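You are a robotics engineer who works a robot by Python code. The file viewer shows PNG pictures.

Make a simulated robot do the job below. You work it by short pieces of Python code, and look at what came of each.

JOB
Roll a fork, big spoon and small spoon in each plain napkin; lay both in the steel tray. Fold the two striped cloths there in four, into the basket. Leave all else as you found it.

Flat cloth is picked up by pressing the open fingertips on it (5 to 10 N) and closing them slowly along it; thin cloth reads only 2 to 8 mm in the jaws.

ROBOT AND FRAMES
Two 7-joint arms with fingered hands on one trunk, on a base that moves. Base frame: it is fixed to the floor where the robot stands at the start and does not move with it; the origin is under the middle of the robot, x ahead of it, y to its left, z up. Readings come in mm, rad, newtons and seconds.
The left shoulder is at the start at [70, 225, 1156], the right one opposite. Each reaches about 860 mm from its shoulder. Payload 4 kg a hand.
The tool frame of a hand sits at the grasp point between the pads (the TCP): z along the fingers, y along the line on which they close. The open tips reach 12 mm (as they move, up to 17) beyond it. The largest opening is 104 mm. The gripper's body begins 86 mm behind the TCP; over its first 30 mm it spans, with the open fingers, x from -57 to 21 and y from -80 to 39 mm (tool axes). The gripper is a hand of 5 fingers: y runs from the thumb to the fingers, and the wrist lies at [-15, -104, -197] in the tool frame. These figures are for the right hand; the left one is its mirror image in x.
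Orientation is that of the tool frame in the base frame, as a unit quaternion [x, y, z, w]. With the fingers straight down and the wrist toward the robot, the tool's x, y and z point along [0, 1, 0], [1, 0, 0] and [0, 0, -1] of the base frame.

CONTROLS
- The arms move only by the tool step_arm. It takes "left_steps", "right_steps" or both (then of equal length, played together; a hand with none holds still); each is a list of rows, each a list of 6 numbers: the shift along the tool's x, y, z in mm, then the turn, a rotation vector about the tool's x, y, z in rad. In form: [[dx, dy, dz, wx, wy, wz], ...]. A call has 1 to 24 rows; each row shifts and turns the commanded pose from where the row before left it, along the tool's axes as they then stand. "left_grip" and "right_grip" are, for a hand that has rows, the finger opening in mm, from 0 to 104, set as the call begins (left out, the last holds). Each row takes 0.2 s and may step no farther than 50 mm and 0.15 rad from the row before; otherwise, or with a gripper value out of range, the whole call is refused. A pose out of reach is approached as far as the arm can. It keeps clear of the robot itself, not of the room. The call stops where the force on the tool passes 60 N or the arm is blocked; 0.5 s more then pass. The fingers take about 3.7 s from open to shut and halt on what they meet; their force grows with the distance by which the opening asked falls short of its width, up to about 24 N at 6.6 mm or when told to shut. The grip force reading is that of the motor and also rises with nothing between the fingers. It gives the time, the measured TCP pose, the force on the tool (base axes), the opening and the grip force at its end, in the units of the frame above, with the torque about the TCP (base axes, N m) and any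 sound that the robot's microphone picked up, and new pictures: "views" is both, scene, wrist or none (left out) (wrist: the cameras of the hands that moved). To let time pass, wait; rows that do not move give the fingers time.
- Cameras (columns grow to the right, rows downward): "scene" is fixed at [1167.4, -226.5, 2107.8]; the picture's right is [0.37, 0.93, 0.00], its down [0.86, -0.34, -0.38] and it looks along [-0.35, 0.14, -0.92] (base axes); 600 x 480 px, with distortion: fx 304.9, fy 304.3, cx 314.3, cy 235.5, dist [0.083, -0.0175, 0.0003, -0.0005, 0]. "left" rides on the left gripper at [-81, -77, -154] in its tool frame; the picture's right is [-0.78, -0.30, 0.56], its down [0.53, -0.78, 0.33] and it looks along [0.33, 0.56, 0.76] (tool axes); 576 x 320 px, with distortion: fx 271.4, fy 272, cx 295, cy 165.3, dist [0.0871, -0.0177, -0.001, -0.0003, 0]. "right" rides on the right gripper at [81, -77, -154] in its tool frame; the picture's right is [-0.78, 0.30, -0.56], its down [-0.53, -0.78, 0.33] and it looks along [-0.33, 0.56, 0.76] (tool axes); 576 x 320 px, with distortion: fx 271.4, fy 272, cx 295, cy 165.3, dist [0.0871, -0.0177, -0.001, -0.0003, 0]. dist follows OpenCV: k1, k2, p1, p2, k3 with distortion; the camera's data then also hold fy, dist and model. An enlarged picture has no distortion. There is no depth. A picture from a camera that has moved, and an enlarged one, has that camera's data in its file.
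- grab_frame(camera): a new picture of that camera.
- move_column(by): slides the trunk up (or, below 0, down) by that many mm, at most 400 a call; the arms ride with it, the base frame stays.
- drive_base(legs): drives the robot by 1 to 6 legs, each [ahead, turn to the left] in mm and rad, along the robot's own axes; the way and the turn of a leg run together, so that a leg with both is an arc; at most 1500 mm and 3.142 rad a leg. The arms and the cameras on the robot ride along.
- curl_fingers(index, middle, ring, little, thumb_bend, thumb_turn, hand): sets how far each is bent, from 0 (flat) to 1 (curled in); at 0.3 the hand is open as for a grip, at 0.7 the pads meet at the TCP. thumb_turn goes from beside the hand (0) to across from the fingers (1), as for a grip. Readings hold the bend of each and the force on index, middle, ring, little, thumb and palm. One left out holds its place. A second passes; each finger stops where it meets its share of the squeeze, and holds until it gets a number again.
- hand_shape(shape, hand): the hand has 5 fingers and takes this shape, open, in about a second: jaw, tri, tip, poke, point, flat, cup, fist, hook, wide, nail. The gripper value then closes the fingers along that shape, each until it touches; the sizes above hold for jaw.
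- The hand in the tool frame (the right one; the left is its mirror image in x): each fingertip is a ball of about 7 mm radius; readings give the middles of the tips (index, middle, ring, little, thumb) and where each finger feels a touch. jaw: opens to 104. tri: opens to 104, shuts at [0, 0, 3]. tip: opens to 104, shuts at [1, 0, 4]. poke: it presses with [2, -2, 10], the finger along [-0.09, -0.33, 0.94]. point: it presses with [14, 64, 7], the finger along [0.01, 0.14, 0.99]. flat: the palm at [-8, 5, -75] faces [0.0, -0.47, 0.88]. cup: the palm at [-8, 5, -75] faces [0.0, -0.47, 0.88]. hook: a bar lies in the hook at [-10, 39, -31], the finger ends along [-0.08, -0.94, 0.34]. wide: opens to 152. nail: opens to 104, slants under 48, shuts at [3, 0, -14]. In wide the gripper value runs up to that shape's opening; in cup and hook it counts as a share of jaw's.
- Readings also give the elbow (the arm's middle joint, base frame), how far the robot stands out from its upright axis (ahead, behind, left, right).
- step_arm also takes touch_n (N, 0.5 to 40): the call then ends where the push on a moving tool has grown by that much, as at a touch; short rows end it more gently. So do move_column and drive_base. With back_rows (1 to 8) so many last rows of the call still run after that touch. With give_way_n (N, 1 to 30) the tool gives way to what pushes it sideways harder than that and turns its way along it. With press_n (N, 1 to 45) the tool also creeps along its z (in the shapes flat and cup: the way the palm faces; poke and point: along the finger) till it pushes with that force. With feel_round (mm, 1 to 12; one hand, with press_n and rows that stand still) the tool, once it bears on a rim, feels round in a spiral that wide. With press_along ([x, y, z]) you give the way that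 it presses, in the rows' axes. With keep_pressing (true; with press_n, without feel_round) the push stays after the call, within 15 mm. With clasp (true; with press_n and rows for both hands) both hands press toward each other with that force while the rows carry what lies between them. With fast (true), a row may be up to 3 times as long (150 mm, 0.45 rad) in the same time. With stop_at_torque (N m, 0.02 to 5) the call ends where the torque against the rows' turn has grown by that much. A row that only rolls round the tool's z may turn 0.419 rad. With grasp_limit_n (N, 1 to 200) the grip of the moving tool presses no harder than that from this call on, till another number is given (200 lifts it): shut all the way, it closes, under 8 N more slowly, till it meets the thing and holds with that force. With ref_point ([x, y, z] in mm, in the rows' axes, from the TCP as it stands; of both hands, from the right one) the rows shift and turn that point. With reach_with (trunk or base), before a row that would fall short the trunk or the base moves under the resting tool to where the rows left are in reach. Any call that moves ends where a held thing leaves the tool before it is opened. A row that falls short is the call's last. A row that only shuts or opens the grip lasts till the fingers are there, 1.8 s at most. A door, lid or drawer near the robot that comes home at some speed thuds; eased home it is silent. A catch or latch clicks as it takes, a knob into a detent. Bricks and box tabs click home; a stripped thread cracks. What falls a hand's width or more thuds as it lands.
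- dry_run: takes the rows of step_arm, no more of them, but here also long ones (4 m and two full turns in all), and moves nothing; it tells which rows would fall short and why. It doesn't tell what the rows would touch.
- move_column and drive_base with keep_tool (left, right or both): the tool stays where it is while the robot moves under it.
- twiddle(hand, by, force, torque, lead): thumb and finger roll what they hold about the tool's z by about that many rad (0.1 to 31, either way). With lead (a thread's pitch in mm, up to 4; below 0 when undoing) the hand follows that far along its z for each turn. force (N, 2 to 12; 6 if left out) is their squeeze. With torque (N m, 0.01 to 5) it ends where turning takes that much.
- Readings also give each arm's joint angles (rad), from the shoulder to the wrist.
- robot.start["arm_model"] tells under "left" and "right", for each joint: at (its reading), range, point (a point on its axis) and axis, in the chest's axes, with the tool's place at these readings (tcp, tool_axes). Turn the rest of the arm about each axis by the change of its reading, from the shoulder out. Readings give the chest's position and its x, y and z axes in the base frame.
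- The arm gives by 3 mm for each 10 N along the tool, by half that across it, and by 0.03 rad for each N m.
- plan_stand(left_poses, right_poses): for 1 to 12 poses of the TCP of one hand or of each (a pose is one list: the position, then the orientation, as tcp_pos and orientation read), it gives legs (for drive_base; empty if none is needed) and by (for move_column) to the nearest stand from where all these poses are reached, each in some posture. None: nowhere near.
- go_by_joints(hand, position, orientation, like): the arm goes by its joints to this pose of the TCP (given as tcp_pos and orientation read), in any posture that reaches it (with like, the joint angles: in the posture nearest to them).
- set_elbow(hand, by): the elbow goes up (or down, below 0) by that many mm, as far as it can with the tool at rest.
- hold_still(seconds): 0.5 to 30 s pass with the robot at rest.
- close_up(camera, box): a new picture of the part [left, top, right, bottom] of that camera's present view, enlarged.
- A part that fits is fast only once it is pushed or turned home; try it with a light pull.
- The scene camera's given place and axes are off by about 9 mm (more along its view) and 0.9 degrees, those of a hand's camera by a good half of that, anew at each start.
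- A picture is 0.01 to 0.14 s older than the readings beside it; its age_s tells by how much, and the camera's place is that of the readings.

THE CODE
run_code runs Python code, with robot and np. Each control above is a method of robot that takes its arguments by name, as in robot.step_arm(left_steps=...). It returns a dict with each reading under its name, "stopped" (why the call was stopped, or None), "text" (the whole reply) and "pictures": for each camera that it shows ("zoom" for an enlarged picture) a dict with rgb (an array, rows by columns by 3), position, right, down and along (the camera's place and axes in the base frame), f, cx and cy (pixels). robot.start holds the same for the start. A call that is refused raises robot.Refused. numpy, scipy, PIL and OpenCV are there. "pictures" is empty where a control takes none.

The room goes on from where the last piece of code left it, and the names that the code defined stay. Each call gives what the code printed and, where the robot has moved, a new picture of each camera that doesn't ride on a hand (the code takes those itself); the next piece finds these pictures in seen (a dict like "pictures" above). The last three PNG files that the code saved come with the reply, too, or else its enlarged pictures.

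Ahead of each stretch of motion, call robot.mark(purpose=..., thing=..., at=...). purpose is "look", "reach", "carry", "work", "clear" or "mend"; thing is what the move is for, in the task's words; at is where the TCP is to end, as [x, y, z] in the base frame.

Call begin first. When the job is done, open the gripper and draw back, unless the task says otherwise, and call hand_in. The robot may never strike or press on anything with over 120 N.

Request:
begin()

```text
The code runs in /workdir/runs/start0.
clock: 0.0
left_tcp_pos: [528.6, 306.2, 978.8]
left_orientation: [0.706, 0.708, 0.001, 0.001]
left_force: [0.0, 0.0, 0.0]
left_torque: [0.0, 0.0, 0.0]
left_width: 103.6
left_gripper_force: 0.1
left_shape: jaw
left_bend: [0.3, 0.3, 0.3, 0.3, 0.3, 0.97]
left_finger forces: [0.1, 0.0, 0.0, 0.0, 0.0, 0.1]
left_fingertips: [[-6.6, 58.1, 3.4], [11.5, 59.5, 3.7], [27.4, 60.8, 0.2], [43.2, 56.3, -19.5], [0.1, -58.9, 2.6]]
left_joint angles: [0.6, 0.342, 0.096, 2.049, 0.382, -2.004, 0.084]
left_elbow: [262.0, 338.0, 912.0]
right_tcp_pos: [492.5, -128.7, 1012.6]
right_orientation: [0.708, 0.706, 0.0, 0.0]
right_force: [0.0, 0.0, 0.0]
right_torque: [0.0, 0.0, 0.0]
right_width: 103.6
right_gripper_force: 0.0
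right_shape: jaw
right_bend: [0.3, 0.3, 0.3, 0.3, 0.3, 0.97]
right_finger forces: [0.0, 0.0, 0.0, 0.0, 0.0, 0.2]
right_fingertips: [[5.9, 58.4, 2.7], [-11.0, 59.4, 4.2], [-28.0, 59.5, 0.2], [-43.5, 56.7, -19.2], [-0.1, -59.2, 2.1]]
right_joint angles: [1.353, 0.726, -1.133, 2.178, 0.953, -1.749, 1.253]
right_elbow: [325.0, -430.0, 1108.0]
trunk travel left (down, up): [-651.0, 289.0]
robot x, y, heading: [-3.3, 4.1, 0.0]
stands out: [600.0, 270.0, 400.0, 500.0]
chest position: [0.2, 0.0, 1156.1]
chest axes: [[1.0, 0.0, -0.0002], [0.0, 1.0, 0.0], [0.0002, 0.0, 1.0]]
at 0 s; pictures: scene
```

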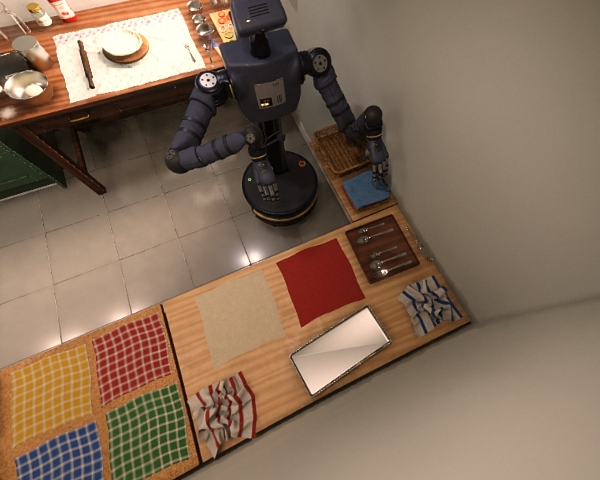

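```python
from PIL import Image
import cv2, json
print(robot.start.keys())
p=robot.start['pictures']['scene']
print({k:v for k,v in p.items() if k!='rgb'})
def sv(r,name,k=None):
    if 'pictures' in r:
        r=r['pictures'][k] if k else list(r['pictures'].values())[0]
    Image.fromarray(r['rgb']).save(name)
    return r
z1=sv(robot.close_up(camera='scene',box=[180,190,480,460]),'z1.png')
z2=sv(robot.close_up(camera='scene',box=[335,205,445,295]),'z2.png')
z3=sv(robot.close_up(camera='scene',box=[295,110,425,230]),'z3.png')
print({k:v for k,v in z1.items() if k!='rgb'}, z1['rgb'].shape)
```

```text
dict_keys(['stopped', 'text', 'clock', 'left_tcp_pos', 'left_orientation', 'left_force', 'left_torque', 'left_width', 'left_gripper_force', 'left_shape', 'left_bend', 'left_finger forces', 'left_fingertips', 'left_joint angles', 'left_elbow', 'right_tcp_pos', 'right_orientation', 'right_force', 'right_torque', 'right_width', 'right_gripper_force', 'right_shape', 'right_bend', 'right_finger forces', 'right_fingertips', 'right_joint angles', 'right_elbow', 'trunk travel left (down, up)', 'robot x, y, heading', 'stands out', 'chest position', 'chest axes', 'pictures', 'arm_model'])
{'position': array([1167.4, -226.5, 2107.8]), 'right': array([0.3707, 0.9288, 0.    ]), 'down': array([ 0.8589, -0.3428, -0.3806]), 'along': array([-0.3535,  0.1411, -0.9247]), 'f': 304.9, 'cx': 314.3, 'cy': 235.5, 'fy': 304.3, 'dist': array([ 0.083 , -0.0175,  0.0003, -0.0005,  0.    ]), 'model': 'radial', 'age_s': 0.114}
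{'position': array([1167.4, -226.5, 2107.8]), 'right': array([0.3707, 0.9288, 0.    ]), 'down': array([ 0.8589, -0.3428, -0.3806]), 'along': array([-0.3535,  0.1411, -0.9247]), 'f': 556.7, 'cx': 272.5, 'cy': 83.0, 'age_s': 0.114} (479, 600, 3)
at 0 s; pictures: z1.png, z2.png, z3.png
```

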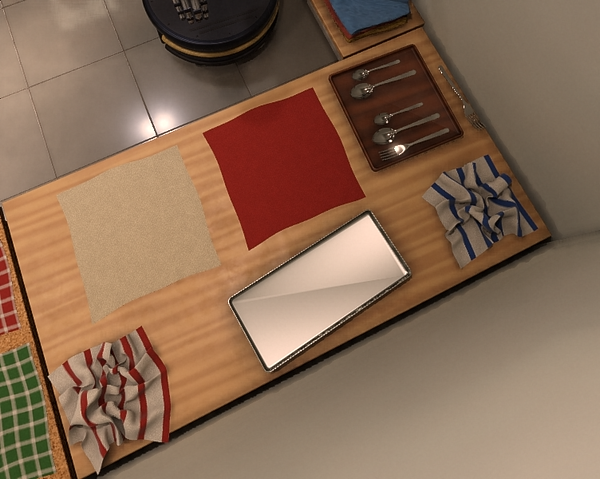

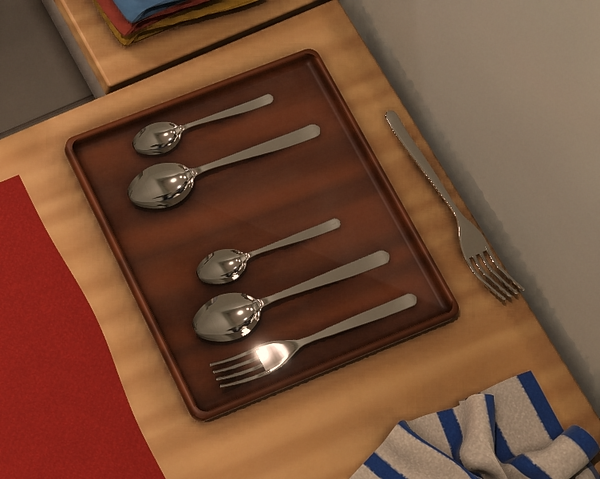

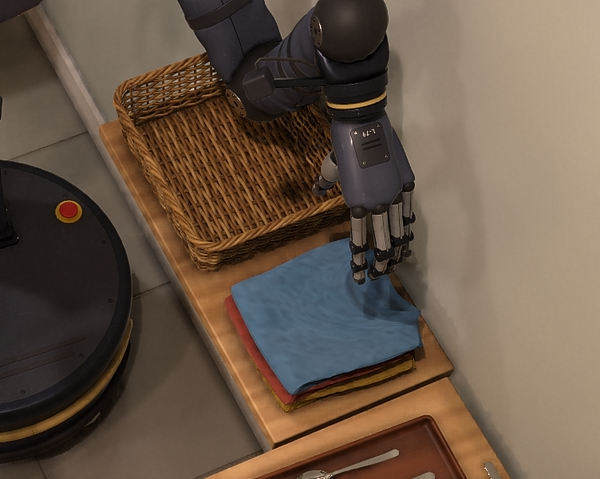

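```python
L0=sv(robot.grab_frame(camera='left'),'l0.png')
R0=sv(robot.grab_frame(camera='right'),'r0.png')
for q in (L0,R0): print({k:v for k,v in q.items() if k!='rgb'})
S0=robot.start['pictures']['scene']
Image.fromarray(S0['rgb']).resize((1500,1200),Image.LANCZOS).save('s0.png')
print(robot.start['arm_model'])
```

```text
{'position': array([ 451.1,  225.3, 1133.4]), 'right': array([-0.2959, -0.7763, -0.5566]), 'down': array([-0.7765,  0.5348, -0.3331]), 'along': array([ 0.5563,  0.3336, -0.7611]), 'f': 271.4, 'cx': 295.0, 'cy': 165.3, 'fy': 272.0, 'dist': array([ 0.0871, -0.0177, -0.001 , -0.0003,  0.    ]), 'model': 'radial', 'age_s': 0.127}
{'position': array([ 415.8,  -47.9, 1167.6]), 'right': array([ 0.2942, -0.7771,  0.5563]), 'down': array([-0.7784, -0.5325, -0.3322]), 'along': array([ 0.5544, -0.3354, -0.7617]), 'f': 271.4, 'cx': 295.0, 'cy': 165.3, 'fy': 272.0, 'dist': array([ 0.0871, -0.0177, -0.001 , -0.0003,  0.    ]), 'model': 'radial', 'age_s': 0.117}
{'left': {'at': [0.60074, 0.34243, 0.09529, 2.04867, 0.3817, -2.00451, 0.08378], 'range': [[-1.15192, 2.96706], [-0.40143, 2.56563], [-2.56563, 2.56563], [0.03491, 2.51327], [-2.86234, 2.86234], [-2.00713, 2.00713], [-3.00197, 3.00197]], 'point': [[69.8, 155.0, 0.1], [69.8, 225.0, 0.1], [122.5, 258.2, -76.8], [261.6, 337.6, -244.5], [324.9, 337.0, -165.5], [423.6, 321.2, 20.1], [456.7, 321.2, -23.8]], 'axis': [[0.0, -1.0, 0.0], [0.8248, 0.0, 0.5654], [-0.5326, -0.3358, 0.7769], [0.2674, -0.9377, -0.222], [-0.4682, 0.0749, -0.8805], [-0.0656, -0.9966, -0.0499], [-0.6029, -0.0003, 0.7978]], 'slides': [False, False, False, False, False, False, False], 'tcp': [528.3, 306.2, -177.0], 'tool_axes': [[-0.0012, 1.0, -0.0006], [1.0, 0.0012, 0.0013], [0.0013, -0.0006, -1.0]]}, 'right': {'at': [1.35263, 0.72518, -1.13272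, 2.178, 0.95208, -1.7483, 1.25402], 'range': [[-1.15192, 2.96706], [-0.40143, 2.56563], [-2.56563, 2.56563], [0.03491, 2.51327], [-2.86234, 2.86234], [-2.00713, 2.00713], [-3.00197, 3.00197]], 'point': [[69.8, -155.0, 0.1], [69.8, -225.0, 0.1], [142.1, -290.7, -15.9], [324.5, -430.3, -47.6], [358.1, -340.8, -14.7], [387.6, -143.7, 54.0], [420.7, -143.7, 10.1]], 'axis': [[0.0, -1.0, 0.0], [-0.2162, 0.0, -0.9763], [0.7307, -0.6633, -0.1618], [-0.079, -0.3175, 0.945], [0.14, 0.935, 0.3259], [0.7583, -0.3129, 0.572], [0.602, -0.0006, -0.7985]], 'slides': [False, False, False, False, False, False, False], 'tcp': [492.1, -128.8, -143.2], 'tool_axes': [[0.0015, 1.0, 0.0003], [1.0, -0.0015, 0.0003], [0.0003, 0.0003, -1.0]]}}
at 0 s; pictures: l0.png, r0.png, s0.png
```

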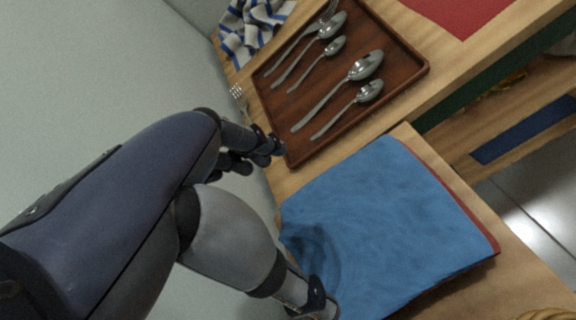

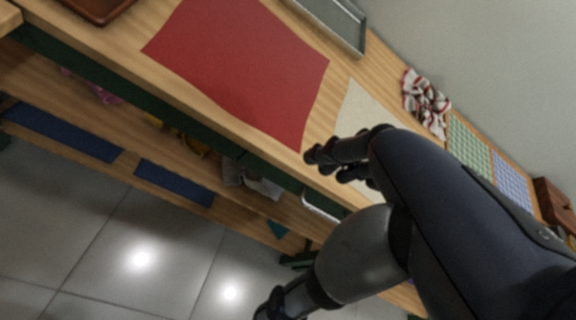

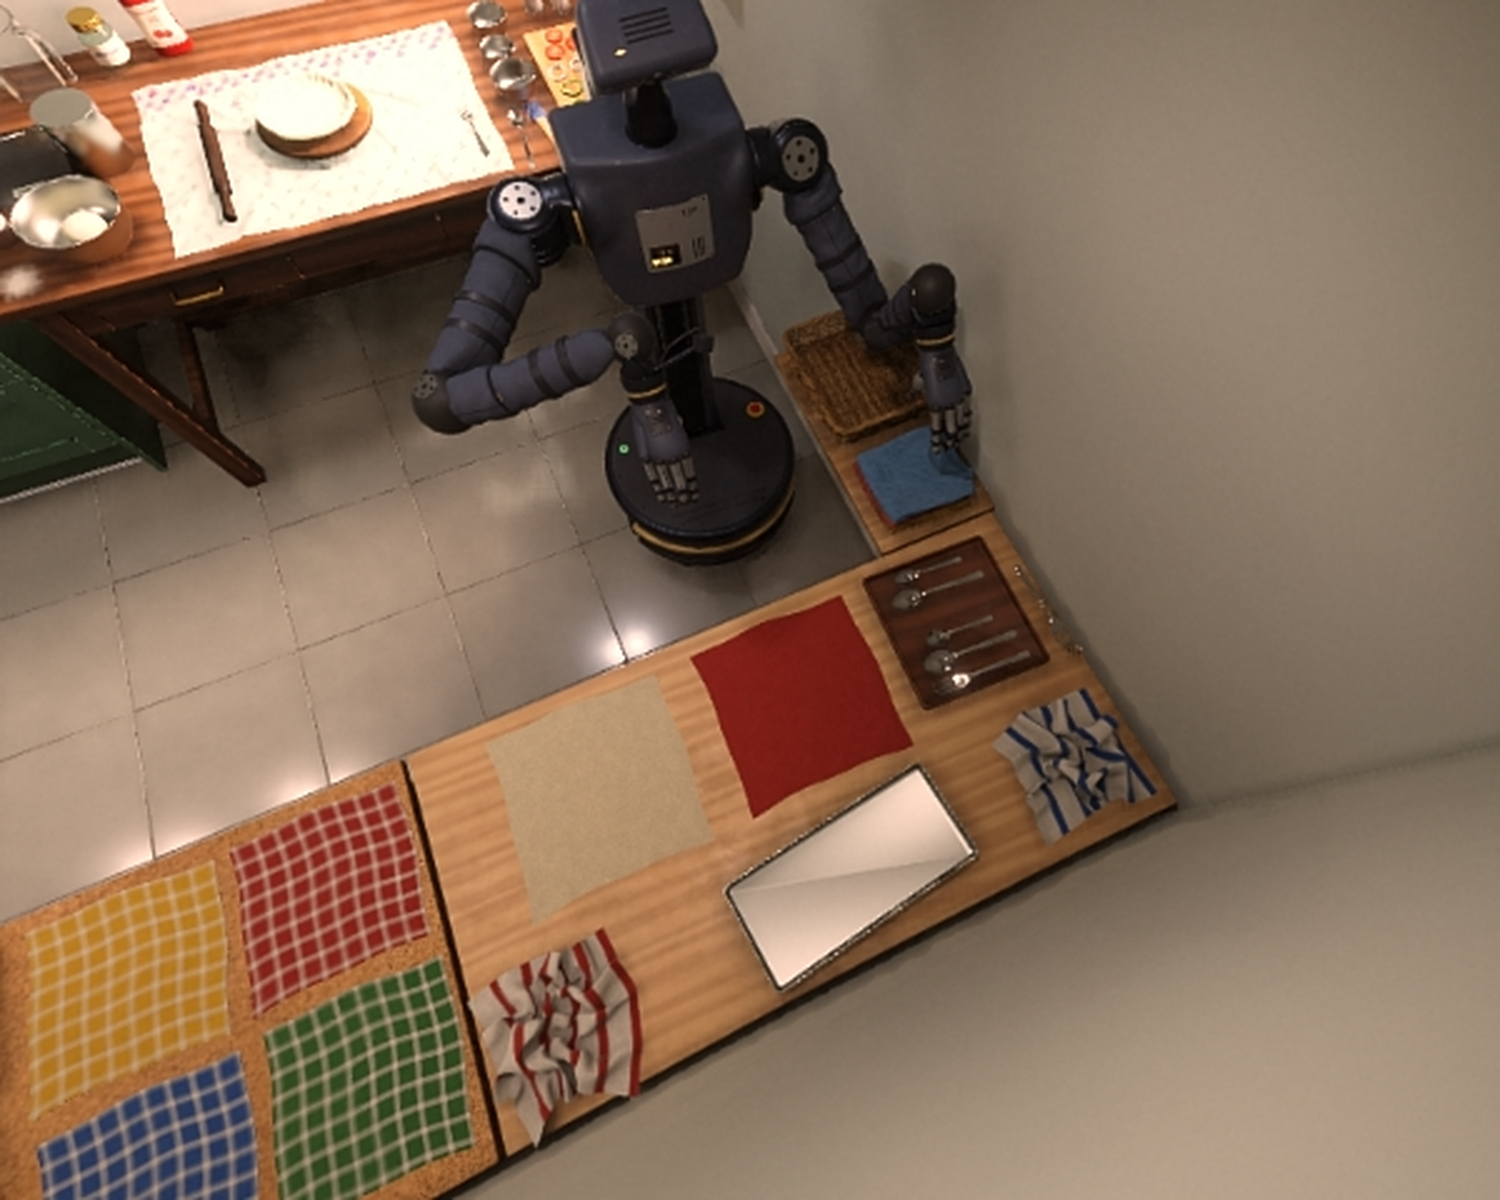

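```python
def ray(c,u,v):
    f=c['f']; fy=c.get('fy',f)
    if 'dist' in c and c['dist'] is not None:
        K=np.array([[f,0,c['cx']],[0,fy,c['cy']],[0,0,1.]])
        xy=cv2.undistortPoints(np.array([[[u,v]]],float),K,np.array(c['dist'],float))[0,0]
    else:
        xy=np.array([(u-c['cx'])/f,(v-c['cy'])/fy])
    d=xy[0]*np.array(c['right'])+xy[1]*np.array(c['down'])+np.array(c['along'])
    return np.array(c['position'],float), d/np.linalg.norm(d)
def onz(c,u,v,z):
    o,d=ray(c,u,v); return o+d*(z-o[2])/d[2]
def proj(c,P):
    P=np.atleast_2d(np.array(P,float))-np.array(c['position'])
    X=P@np.array(c['right']);Y=P@np.array(c['down']);Z=P@np.array(c['along'])
    x=X/Z;y=Y/Z
    if 'dist' in c and c['dist'] is not None:
        k1,k2,p1,p2,k3=c['dist']; r2=x*x+y*y; s=1+k1*r2+k2*r2*r2+k3*r2**3
        x,y=x*s+2*p1*x*y+p2*(r2+2*x*x), y*s+p1*(r2+2*y*y)+2*p2*x*y
    return np.stack([c['f']*x+c['cx'],c.get('fy',c['f'])*y+c['cy']],1)
def tri(obs):
    A=np.zeros((3,3));b=np.zeros(3);rs=[]
    for c,u,v in obs:
        o,d=ray(c,u,v);M=np.eye(3)-np.outer(d,d);A+=M;b+=M@o;rs.append((o,d))
    P=np.linalg.solve(A,b)
    return P,[float(np.linalg.norm(np.cross(P-o,d))) for o,d in rs]
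zl=sv(robot.close_up(camera='left',box=[200,0,520,180]),'zl.png')
zr=sv(robot.close_up(camera='right',box=[60,0,420,200]),'zr.png')
zs=sv(robot.close_up(camera='scene',box=[265,205,430,337]),'zs.png')
for q in (zl,zr,zs): print({k:v for k,v in q.items() if k!='rgb'},q['rgb'].shape)
```

```text
{'position': array([ 451.1,  225.3, 1133.4]), 'right': array([-0.2959, -0.7763, -0.5566]), 'down': array([-0.7765,  0.5348, -0.3331]), 'along': array([ 0.5563,  0.3336, -0.7611]), 'f': 498.8, 'cx': 176.8, 'cy': 293.1, 'age_s': 0.127} (320, 576, 3)
{'position': array([ 415.8,  -47.9, 1167.6]), 'right': array([ 0.2942, -0.7771,  0.5563]), 'down': array([-0.7784, -0.5325, -0.3322]), 'along': array([ 0.5544, -0.3354, -0.7617]), 'f': 447.4, 'cx': 370.7, 'cy': 263.1, 'age_s': 0.117} (320, 576, 3)
{'position': array([1167.4, -226.5, 2107.8]), 'right': array([0.3707, 0.9288, 0.    ]), 'down': array([ 0.8589, -0.3428, -0.3806]), 'along': array([-0.3535,  0.1411, -0.9247]), 'f': 1112.1, 'cx': 180.9, 'cy': 111.3, 'age_s': 0.114} (479, 600, 3)
at 0 s; pictures: zl.png, zr.png, zs.png
```

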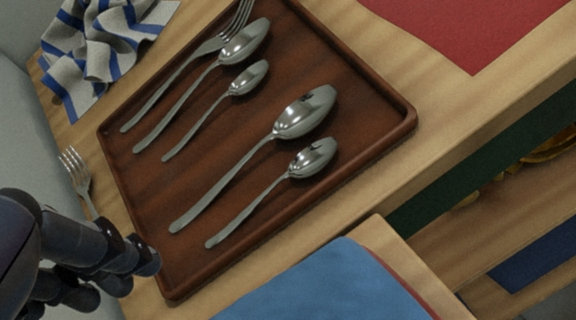

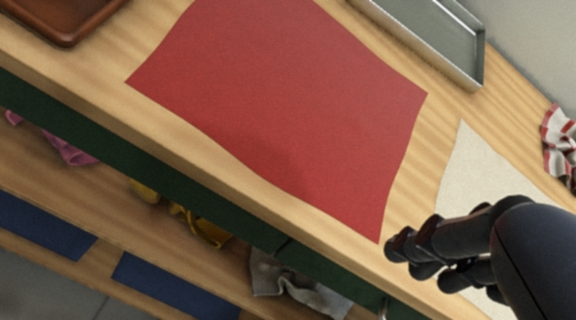

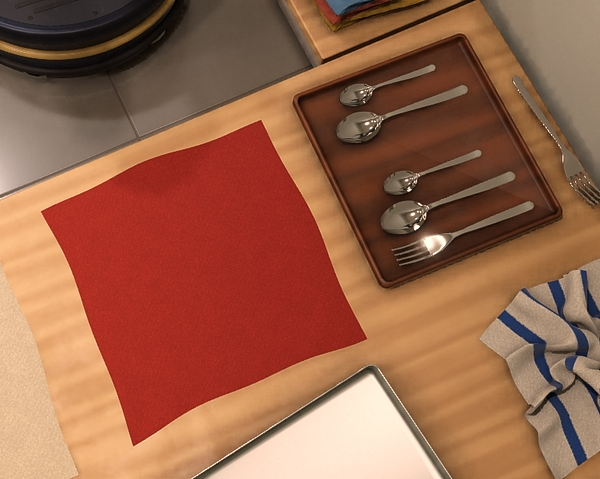

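```python
print('red near-left', tri([(zl,472.5,76),(zr,124.5,81),(zs,261.5,120.5)]))
print(' LR', tri([(zl,472.5,76),(zr,124.5,81)]))
print('red near-right', tri([(zr,378,243),(zs,41,211)]))
print('red far-right', tri([(zr,427.5,94),(zs,133.5,446)]))
print('sm spoon end', tri([(zl,207,247),(zs,436,67)]))
print('big spoon end', tri([(zl,171,232),(zs,467,89)]))
print('sm2', tri([(zl,162,161),(zs,481,153)]))
print('big2', tri([(zl,133,152),(zs,515,175)]))
print('fork', tri([(zl,120,132),(zs,534,205)]))
```

```text
red near-left (array([714.32363401,  80.16666428, 777.10585586]), [12.239121673575626, 1.9225459721591533, 12.892276370035907])
 LR (array([726.50713465,  86.19116997, 765.00850785]), [3.585286118448571, 3.5852861184485505])
red near-right (array([ 724.21344649, -226.7043912 ,  781.75117263]), [9.419578145176061, 9.419578145176017])
red far-right (array([1027.76942896, -218.9728022 ,  775.73076473]), [9.940082746070008, 9.940082746070125])
sm spoon end (array([726.25662525, 321.64110277, 783.58283257]), [11.7571624364555, 11.75716243645557])
big spoon end (array([768.20355042, 347.27362504, 782.25722042]), [13.38016557156293, 13.380165571563023])
sm2 (array([854.79855466, 324.10571047, 783.47789322]), [15.071430993331512, 15.071430993331585])
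big2 (array([896.51897236, 350.31098103, 784.05707766]), [15.370879837960752, 15.370879837960668])
fork (array([940.12815855, 355.00525228, 783.6367406 ]), [16.61333987801828, 16.613339878018223])
at 0 s; pictures: none, as the robot has not moved
```

```python
from scipy.spatial.transform import Rotation as Rot
st=robot.start
def tips(r,h):
    R=Rot.from_quat(r[h+'_orientation']).as_matrix()
    return np.array(r[h+'_tcp_pos'])+np.array(r[h+'_fingertips'])@R.T
from PIL import ImageDraw
def mark_img(c,pts,name,scale=1,col=(0,255,0)):
    im=Image.fromarray(c['rgb']).resize((c['rgb'].shape[1]*scale,c['rgb'].shape[0]*scale),Image.LANCZOS);d=ImageDraw.Draw(im)
    for i,(u,v) in enumerate(proj(c,pts)):
        u=(u+.5)*scale-.5;v=(v+.5)*scale-.5
        d.ellipse([u-2,v-2,u+2,v+2],outline=col); d.text((u+4,v-4),str(i),fill=col)
    im.save(name)
hr=robot.close_up(camera='scene',box=[230,150,305,210])['pictures']['zoom']
hl=robot.close_up(camera='scene',box=[340,135,415,195])['pictures']['zoom']
mark_img(hr,tips(st,'right'),'hr.png',2);mark_img(hl,tips(st,'left'),'hl.png',2)
print(tips(st,'right'),tips(st,'left'))
print(proj(hr,tips(st,'right'))*2,proj(hl,tips(st,'left'))*2)
```

```text
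[[ 550.91645654 -122.96522837 1009.9       ]
 [ 551.86864499 -139.8679896  1008.4       ]
 [ 551.92055417 -156.86820446 1012.4       ]
 [ 549.07671822 -172.36022167 1031.8       ]
 [ 433.29995399 -128.63253176 1010.5       ]] [[586.72782349 299.76439579 975.56439579]
 [588.07745888 317.86828495 975.26828495]
 [589.32256893 333.77188482 978.77188482]
 [584.72218101 349.55901299 998.45901299]
 [469.70754345 306.13339115 976.03339115]]
[[826.34793314 788.13119955]
 [765.62056758 815.67846341]
 [700.62404596 830.11248698]
 [628.7349487  803.67617363]
 [657.12602171 429.31454003]] [[603.91391212 686.51369049]
 [665.89298028 669.96360624]
 [723.20832755 647.88353829]
 [783.83251068 574.63367556]
 [439.08112052 346.60936556]]
at 0 s; pictures: hr.png, hl.png
```

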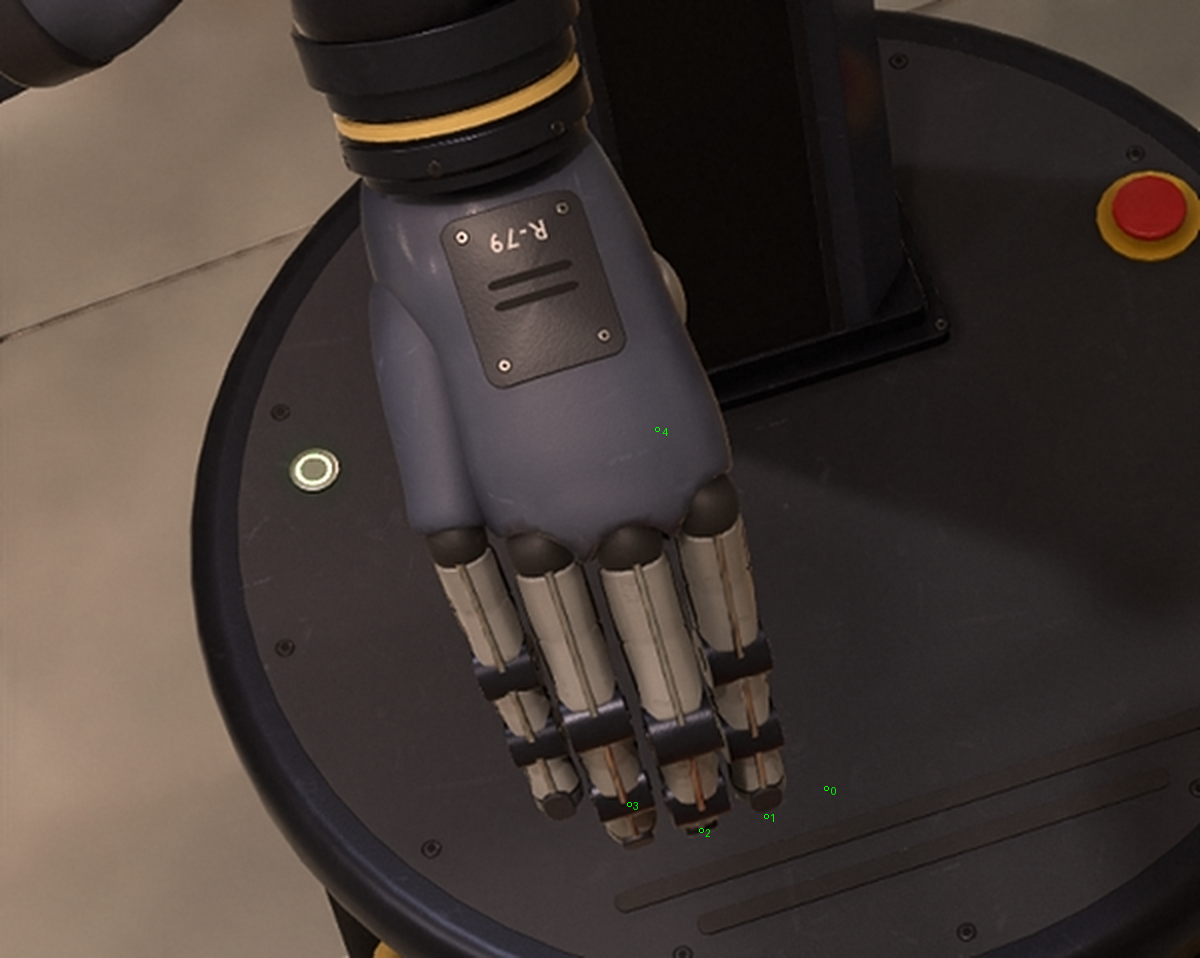

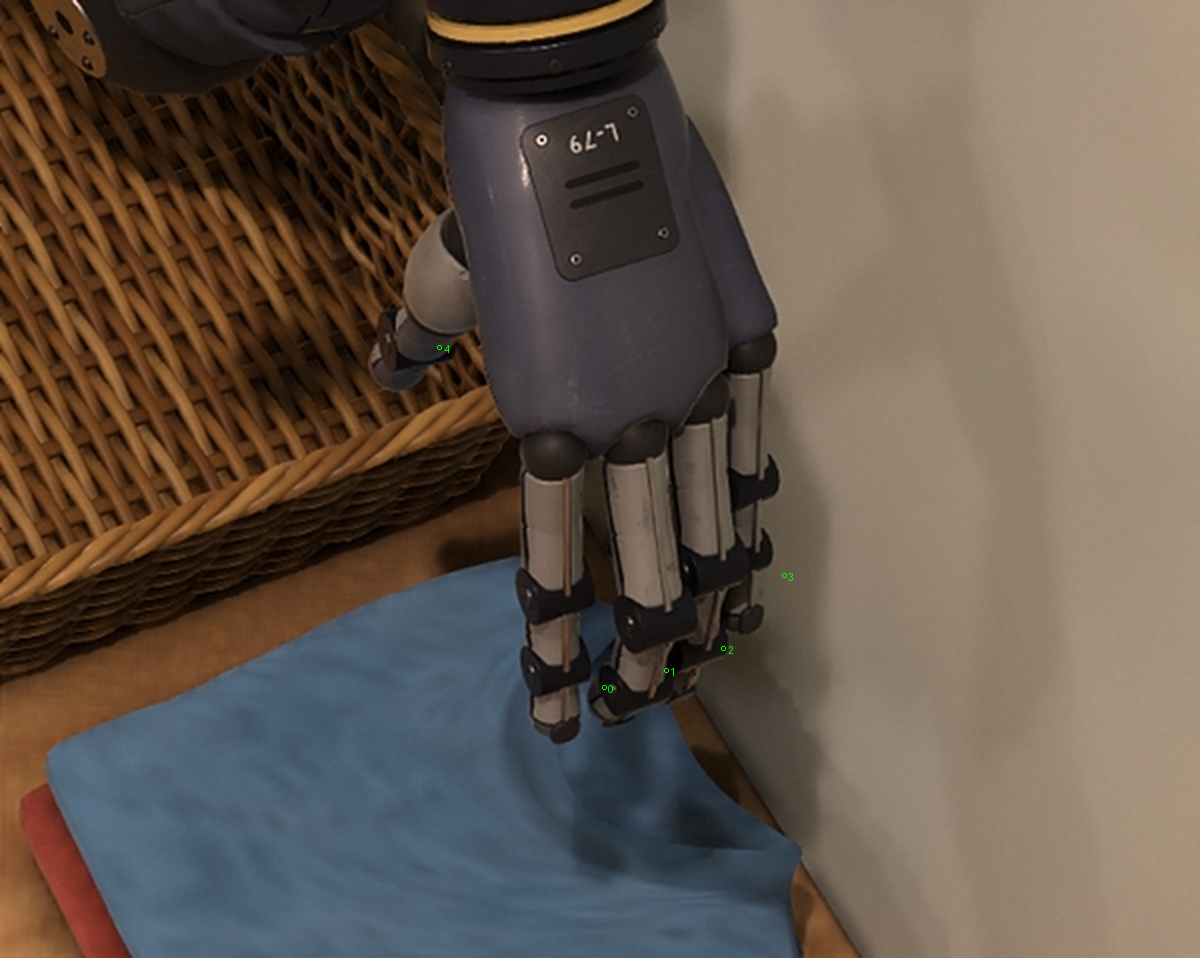

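```python
from scipy.optimize import least_squares
CAL={'scene':np.zeros(6),'left':np.zeros(6),'right':np.zeros(6)}
def cor(c,name,par=None):
    par=CAL[name] if par is None else par
    A=np.stack([c['right'],c['down'],c['along']],1).astype(float)
    U,_,Vt=np.linalg.svd(A);A=U@Vt
    B=A@Rot.from_rotvec(par[:3]).as_matrix()
    d=dict(c);d['right'],d['down'],d['along']=B[:,0],B[:,1],B[:,2]
    d['position']=np.array(c['position'])+A@par[3:]
    return d
KN=[] # (camname,cam,u,v,P,sigma_mm)
FE=[] # (list of (camname,cam,u,v), dz above table or None)
tr=tips(st,'right');tl=tips(st,'left')
KN+=[('scene',hr,760/2,785/2,tr[0],2),('scene',hr,553/2,793/2,tr[3],2),('scene',hl,555/2,718/2,tl[0],2),('scene',hl,742/2,608/2,tl[3],2),('scene',hl,395/2,368/2,tl[4],2)]
FE+=[([('left',zl,472.5,76),('right',zr,124.5,81),('scene',zs,261.5,120.5)],1),
([('right',zr,378,243),('scene',zs,41,211)],1),
([('right',zr,427.5,94),('scene',zs,133.5,446)],1),
([('right',zr,462,118),('scene',zs,77,476)],1),
([('left',zl,207,247),('scene',zs,436,67)],None),
([('left',zl,171,232),('scene',zs,467,89)],None),
([('left',zl,162,161),('scene',zs,481,153)],None),
([('left',zl,133,152),('scene',zs,515,175)],None),
([('left',zl,120,132),('scene',zs,534,205)],None)]
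ZT=770.;ZTK=None
def bundle():
    global ZT
    names=['scene','left','right']
    P0=[tri([(cor(c,n),u,v) for n,c,u,v in ob])[0] for ob,_ in FE]
    x0=np.concatenate([CAL[n] for n in names]+[[ZT]]+P0)
    def res(x):
        par={n:x[6*i:6*i+6] for i,n in enumerate(names)};zt=x[18];r=[]
        for n in names:
            s=1 if n=='scene' else .6
            r+=list(par[n][:3]/(0.011*s))+list(par[n][3:]/(np.array([6,6,9])*s))
        if ZTK is not None: r.append((zt-ZTK)/1.0)
        for n,c,u,v,P,s in KN:
            cc=cor(c,n,par[n]);dist=np.linalg.norm(P-cc['position'])
            r+=list((proj(cc,P)[0]-[u,v])*dist/c['f']/s)
        for j,(ob,dz) in enumerate(FE):
            P=x[19+3*j:22+3*j]
            for n,c,u,v in ob:
                cc=cor(c,n,par[n]); r+=list((proj(cc,P)[0]-[u,v])/1.2)
            if dz is not None: r.append((P[2]-zt-dz)/1.0)
        return np.array(r)
    s=least_squares(res,x0,x_scale='jac')
    for i,n in enumerate(names): CAL[n]=s.x[6*i:6*i+6]
    ZT=s.x[18]
    cov=np.linalg.inv(s.jac.T@s.jac)
    print('cost',s.cost,'n',len(s.fun),'ZT',ZT,'+-',np.sqrt(cov[18,18]))
    for n in names: print(n,np.round(CAL[n][:3],4),np.round(CAL[n][3:],1))
    return s.x[19:].reshape(-1,3),s
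np.set_printoptions(suppress=True,precision=3,linewidth=160)
P,s=bundle();print(P.round(1));print(s.fun.round(1))
a=robot.close_up(camera='left',box=[220,100,340,200])['pictures']['zoom'];mark_img(cor(a,'left'),tl,'a.png',2)
b=robot.close_up(camera='right',box=[270,110,390,210])['pictures']['zoom'];mark_img(cor(b,'right'),tr,'b.png',2)
```

```text
cost 8.576279348476238 n 70 ZT 780.9069040461374 +- 4.055521170512842
scene [ 0.001  0.012 -0.021] [ 4.1 -2.4  9.1]
left [0.001 0.007 0.006] [2.1 0.2 0.2]
right [ 0.006 -0.003  0.002] [-1.2 -2.2 -4.8]
[[ 713.    88.4  781.9]
 [ 729.4 -212.4  782. ]
 [1031.2 -201.4  781.5]
 [1040.  -271.7  782.2]
 [ 724.6  328.6  786.6]
 [ 766.5  354.8  785.1]
 [ 852.6  332.   786.6]
 [ 894.2  358.3  787.2]
 [ 937.6  363.2  786.8]]
[ 0.1  1.1 -1.9  0.7 -0.4  1.   0.2  1.   1.   0.6  0.1  0.   0.8 -0.5  0.3 -0.3 -0.6 -0.9  0.  -0.2  0.9  0.2 -0.1 -0.4 -0.7 -0.1  0.3  0.3  0.1  0.1 -0.1
 -0.2 -0.2  0.1 -0.  -0.1  0.3  0.2  0.2  0.1  0.3 -0.7 -0.3 -0.3 -0.4 -0.3  0.4  0.1  0.2  0.3 -0.7  0.2 -0.9  0.4 -0.1  0.  -0.1  0.   0.3 -0.1  0.4 -0.2
  0.1 -0.1  0.1 -0.1  0.6 -0.2  0.6 -0.3]
at 0 s; pictures: a.png, b.png
```

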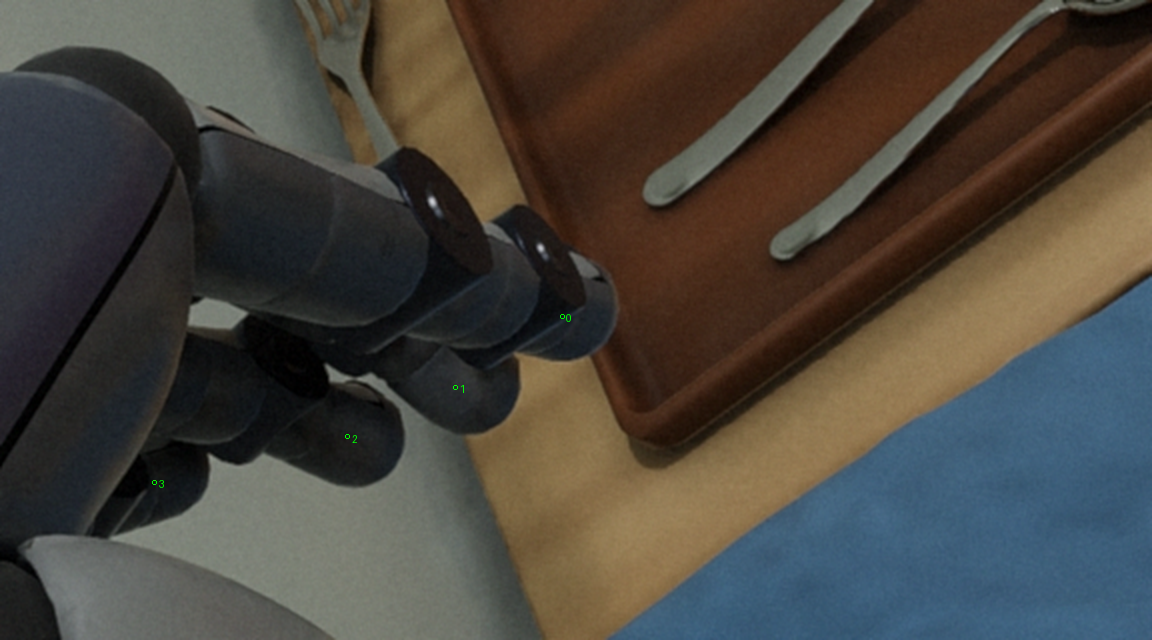

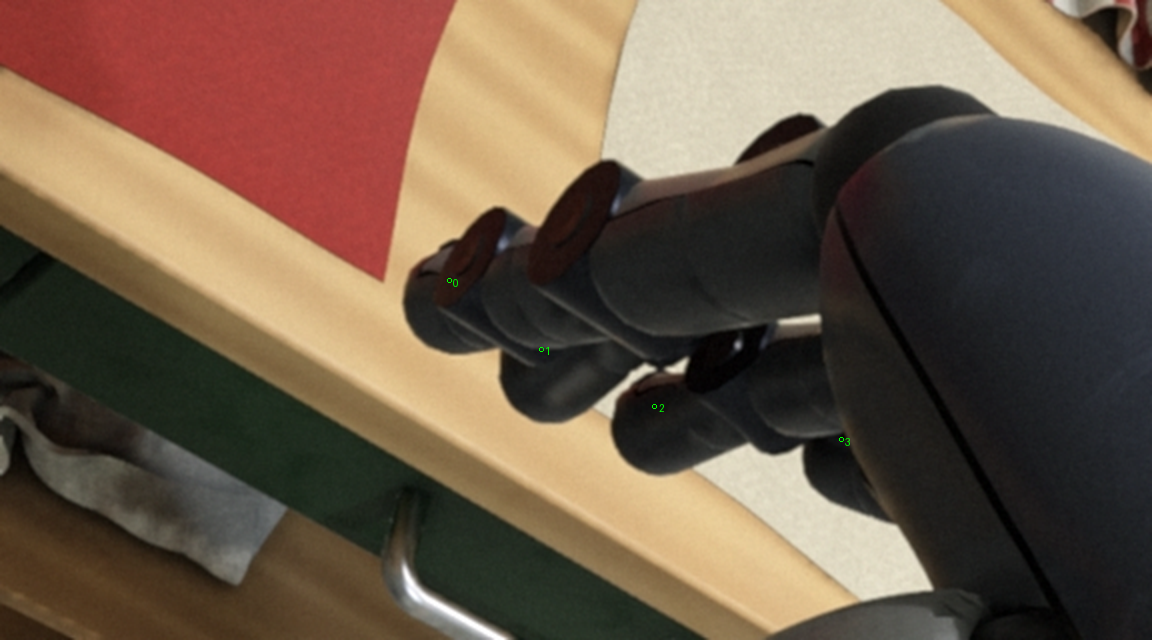

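```python
KN+=[('left',a,567/2,309/2,tl[0],.8),('left',a,469/2,382/2,tl[1],.8),('left',a,353/2,435/2,tl[2],.8),
('right',b,456/2,302/2,tr[0],.8),('right',b,552/2,371/2,tr[1],.8),('right',b,662/2,424/2,tr[2],.8)]
P,s=bundle();print(P.round(1))
def ortho(c,x0,x1,y0,y1,z,res=1.0,name=None,grid=50,pts=None):
    # picture: up=+x, left=+y
    xs=np.arange(x1,x0,-res);ys=np.arange(y1,y0,-res)
    X,Y=np.meshgrid(xs,ys,indexing='ij')
    Pw=np.stack([X.ravel(),Y.ravel(),np.full(X.size,z)],1)
    uv=proj(c,Pw).astype(np.float32)
    beh=((Pw-c['position'])@c['along'])<10; uv[beh]=-10
    im=cv2.remap(c['rgb'],uv[:,0].reshape(X.shape),uv[:,1].reshape(X.shape),cv2.INTER_CUBIC)
    if name: drawgrid(im,x0,x1,y0,y1,res,name,grid,pts)
    return im
def drawgrid(im,x0,x1,y0,y1,res,name,grid=50,pts=None):
    I=Image.fromarray(im).convert('RGBA');O=Image.new('RGBA',I.size,(0,0,0,0));d=ImageDraw.Draw(O)
    for x in range(int(np.ceil(x0/grid)*grid),int(x1)+1,grid):
        v=(x1-x)/res;d.line([0,v,I.size[0],v],fill=(0,255,255,70));d.text((2,v-11),str(x),fill=(0,255,255,255))
    for y in range(int(np.ceil(y0/grid)*grid),int(y1)+1,grid):
        u=(y1-y)/res;d.line([u,0,u,I.size[1]],fill=(0,255,255,70));d.text((u+2,2),str(y),fill=(0,255,255,255))
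    if pts is not None:
        for i,p in enumerate(pts):
            u=(y1-p[1])/res;v=(x1-p[0])/res;d.ellipse([u-3,v-3,u+3,v+3],outline=(0,255,0,255));d.text((u+4,v),str(i),fill=(0,255,0,255))
    Image.alpha_composite(I,O).convert('RGB').save(name)
def szoom(x0,x1,y0,y1,z):
    c=cor(S0,'scene');uv=proj(c,[[x,y,z] for x in (x0,x1) for y in (y0,y1)])
    l,t=uv.min(0)-2;r,b_=uv.max(0)+2
    w=max(r-l,(b_-t)*1.25);h=w/1.25;cx,cy=(l+r)/2,(t+b_)/2
    cx=np.clip(cx,w/2,600-w/2);cy=np.clip(cy,h/2,480-h/2)
    raw=robot.close_up(camera='scene',box=[float(max(0,cx-w/2)),float(max(0,cy-h/2)),float(min(600,cx+w/2)),float(min(480,cy+h/2))])['pictures']['zoom']
    return raw
def smap(x0,x1,y0,y1,z=None,res=1.0,name='map.png',tile=350,grid=50,pts=None):
    z=ZT if z is None else z
    nx=int(np.ceil((x1-x0)/tile));ny=int(np.ceil((y1-y0)/tile))
    H=len(np.arange(x1,x0,-res));W=len(np.arange(y1,y0,-res));out=np.zeros((H,W,3),np.uint8)
    for i in range(nx):
        for j in range(ny):
            a0,a1=i*H//nx,(i+1)*H//nx;b0,b1=j*W//ny,(j+1)*W//ny
            X1,X0,Y1,Y0=x1-a0*res,x1-a1*res,y1-b0*res,y1-b1*res
            c=cor(szoom(X0,X1,Y0,Y1,z),'scene')
            im=ortho(c,X0-res,X1,Y0-res,Y1,z,res)
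            out[a0:a1,b0:b1]=im[:a1-a0,:b1-b0]
    drawgrid(out,x0,x1,y0,y1,res,name,grid,pts)
    return out
M0=smap(600,1420,-900,560,res=1.0,name='map.png')
M1=smap(50,750,100,560,res=1.0,name='map1.png')
```

```text
cost 10.636465688173669 n 82 ZT 781.4414259573932 +- 2.4057101739350726
scene [ 0.     0.013 -0.024] [ 3.4 -3.   9.9]
left [0.002 0.007 0.005] [1.1 0.9 0.3]
right [ 0.004 -0.002  0.   ] [-2.6 -5.1 -4.1]
[[ 713.5   89.3  782.5]
 [ 730.6 -211.   782.6]
 [1031.7 -199.8  782. ]
 [1040.7 -270.1  782.7]
 [ 724.6  329.4  787.3]
 [ 766.5  355.6  786. ]
 [ 852.5  332.9  787.5]
 [ 894.   359.2  788.2]
 [ 937.4  364.1  787.9]]
at 0 s; pictures: map.png, map1.png
```

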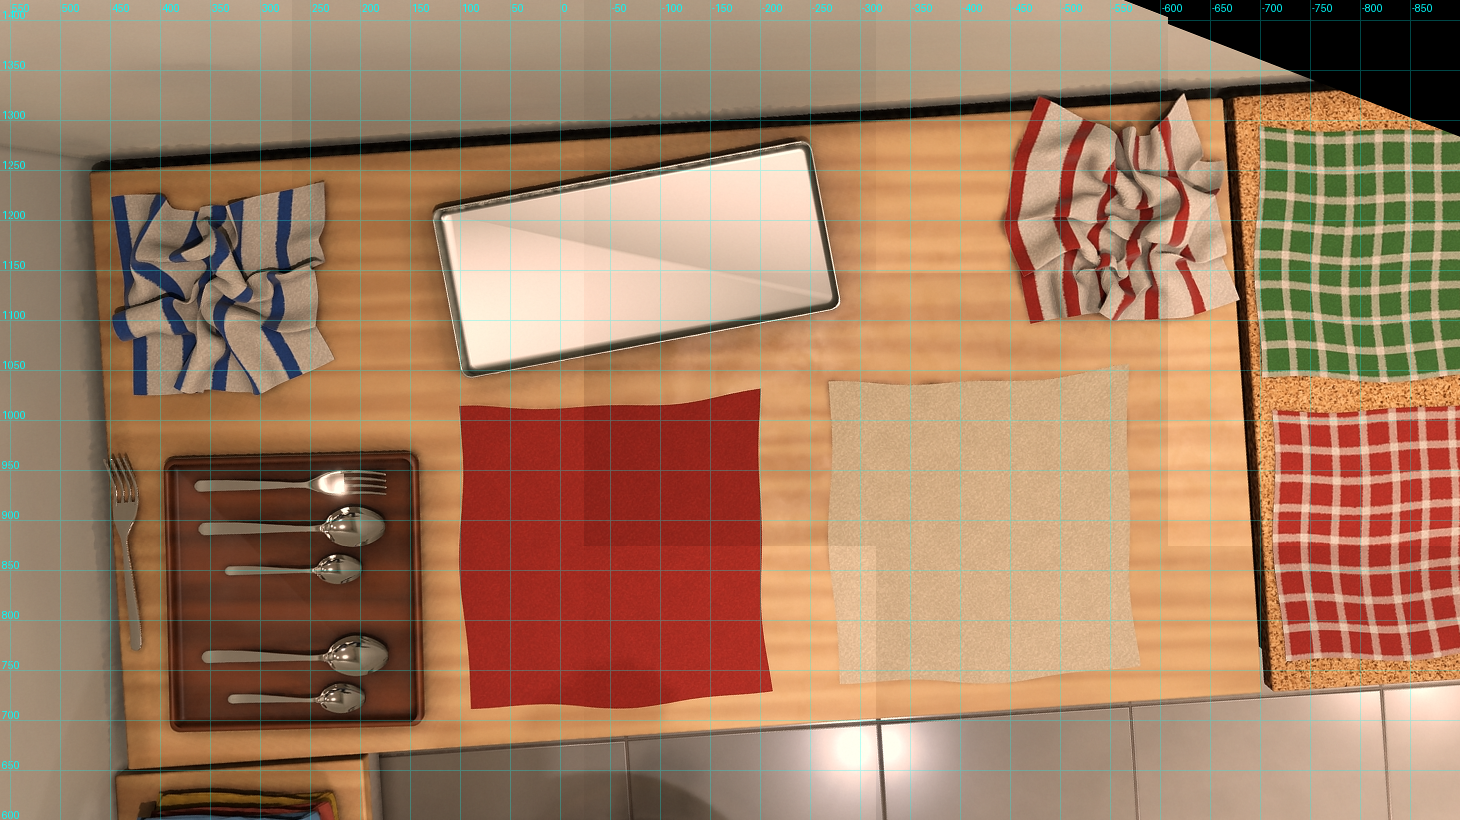

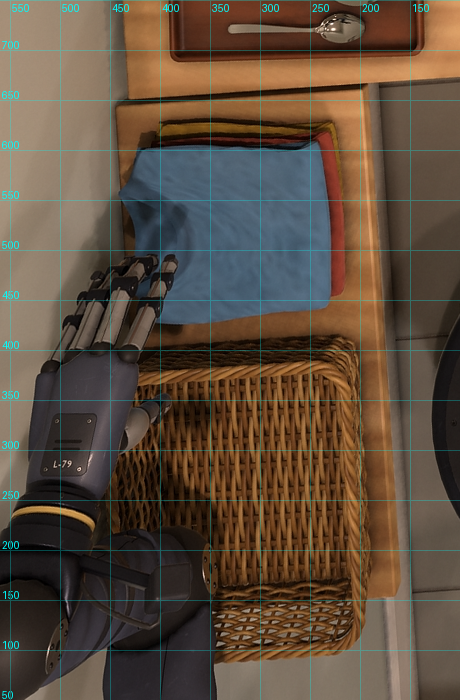

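```python
c1=sv(robot.close_up(camera='scene',box=[385,195,455,285]),'c1.png')
c2=sv(robot.close_up(camera='left',box=[235,0,405,150]),'c2.png')
c3=sv(robot.close_up(camera='scene',box=[270,80,420,240]),'c3.png')
for c,n in((c1,'c1.png'),(c2,'c2.png'),(c3,'c3.png')):
    im=Image.fromarray(c['rgb']);im.resize((im.size[0]*2,im.size[1]*2),Image.LANCZOS).save(n)
```

```text
at 0 s; pictures: c1.png, c2.png, c3.png
```

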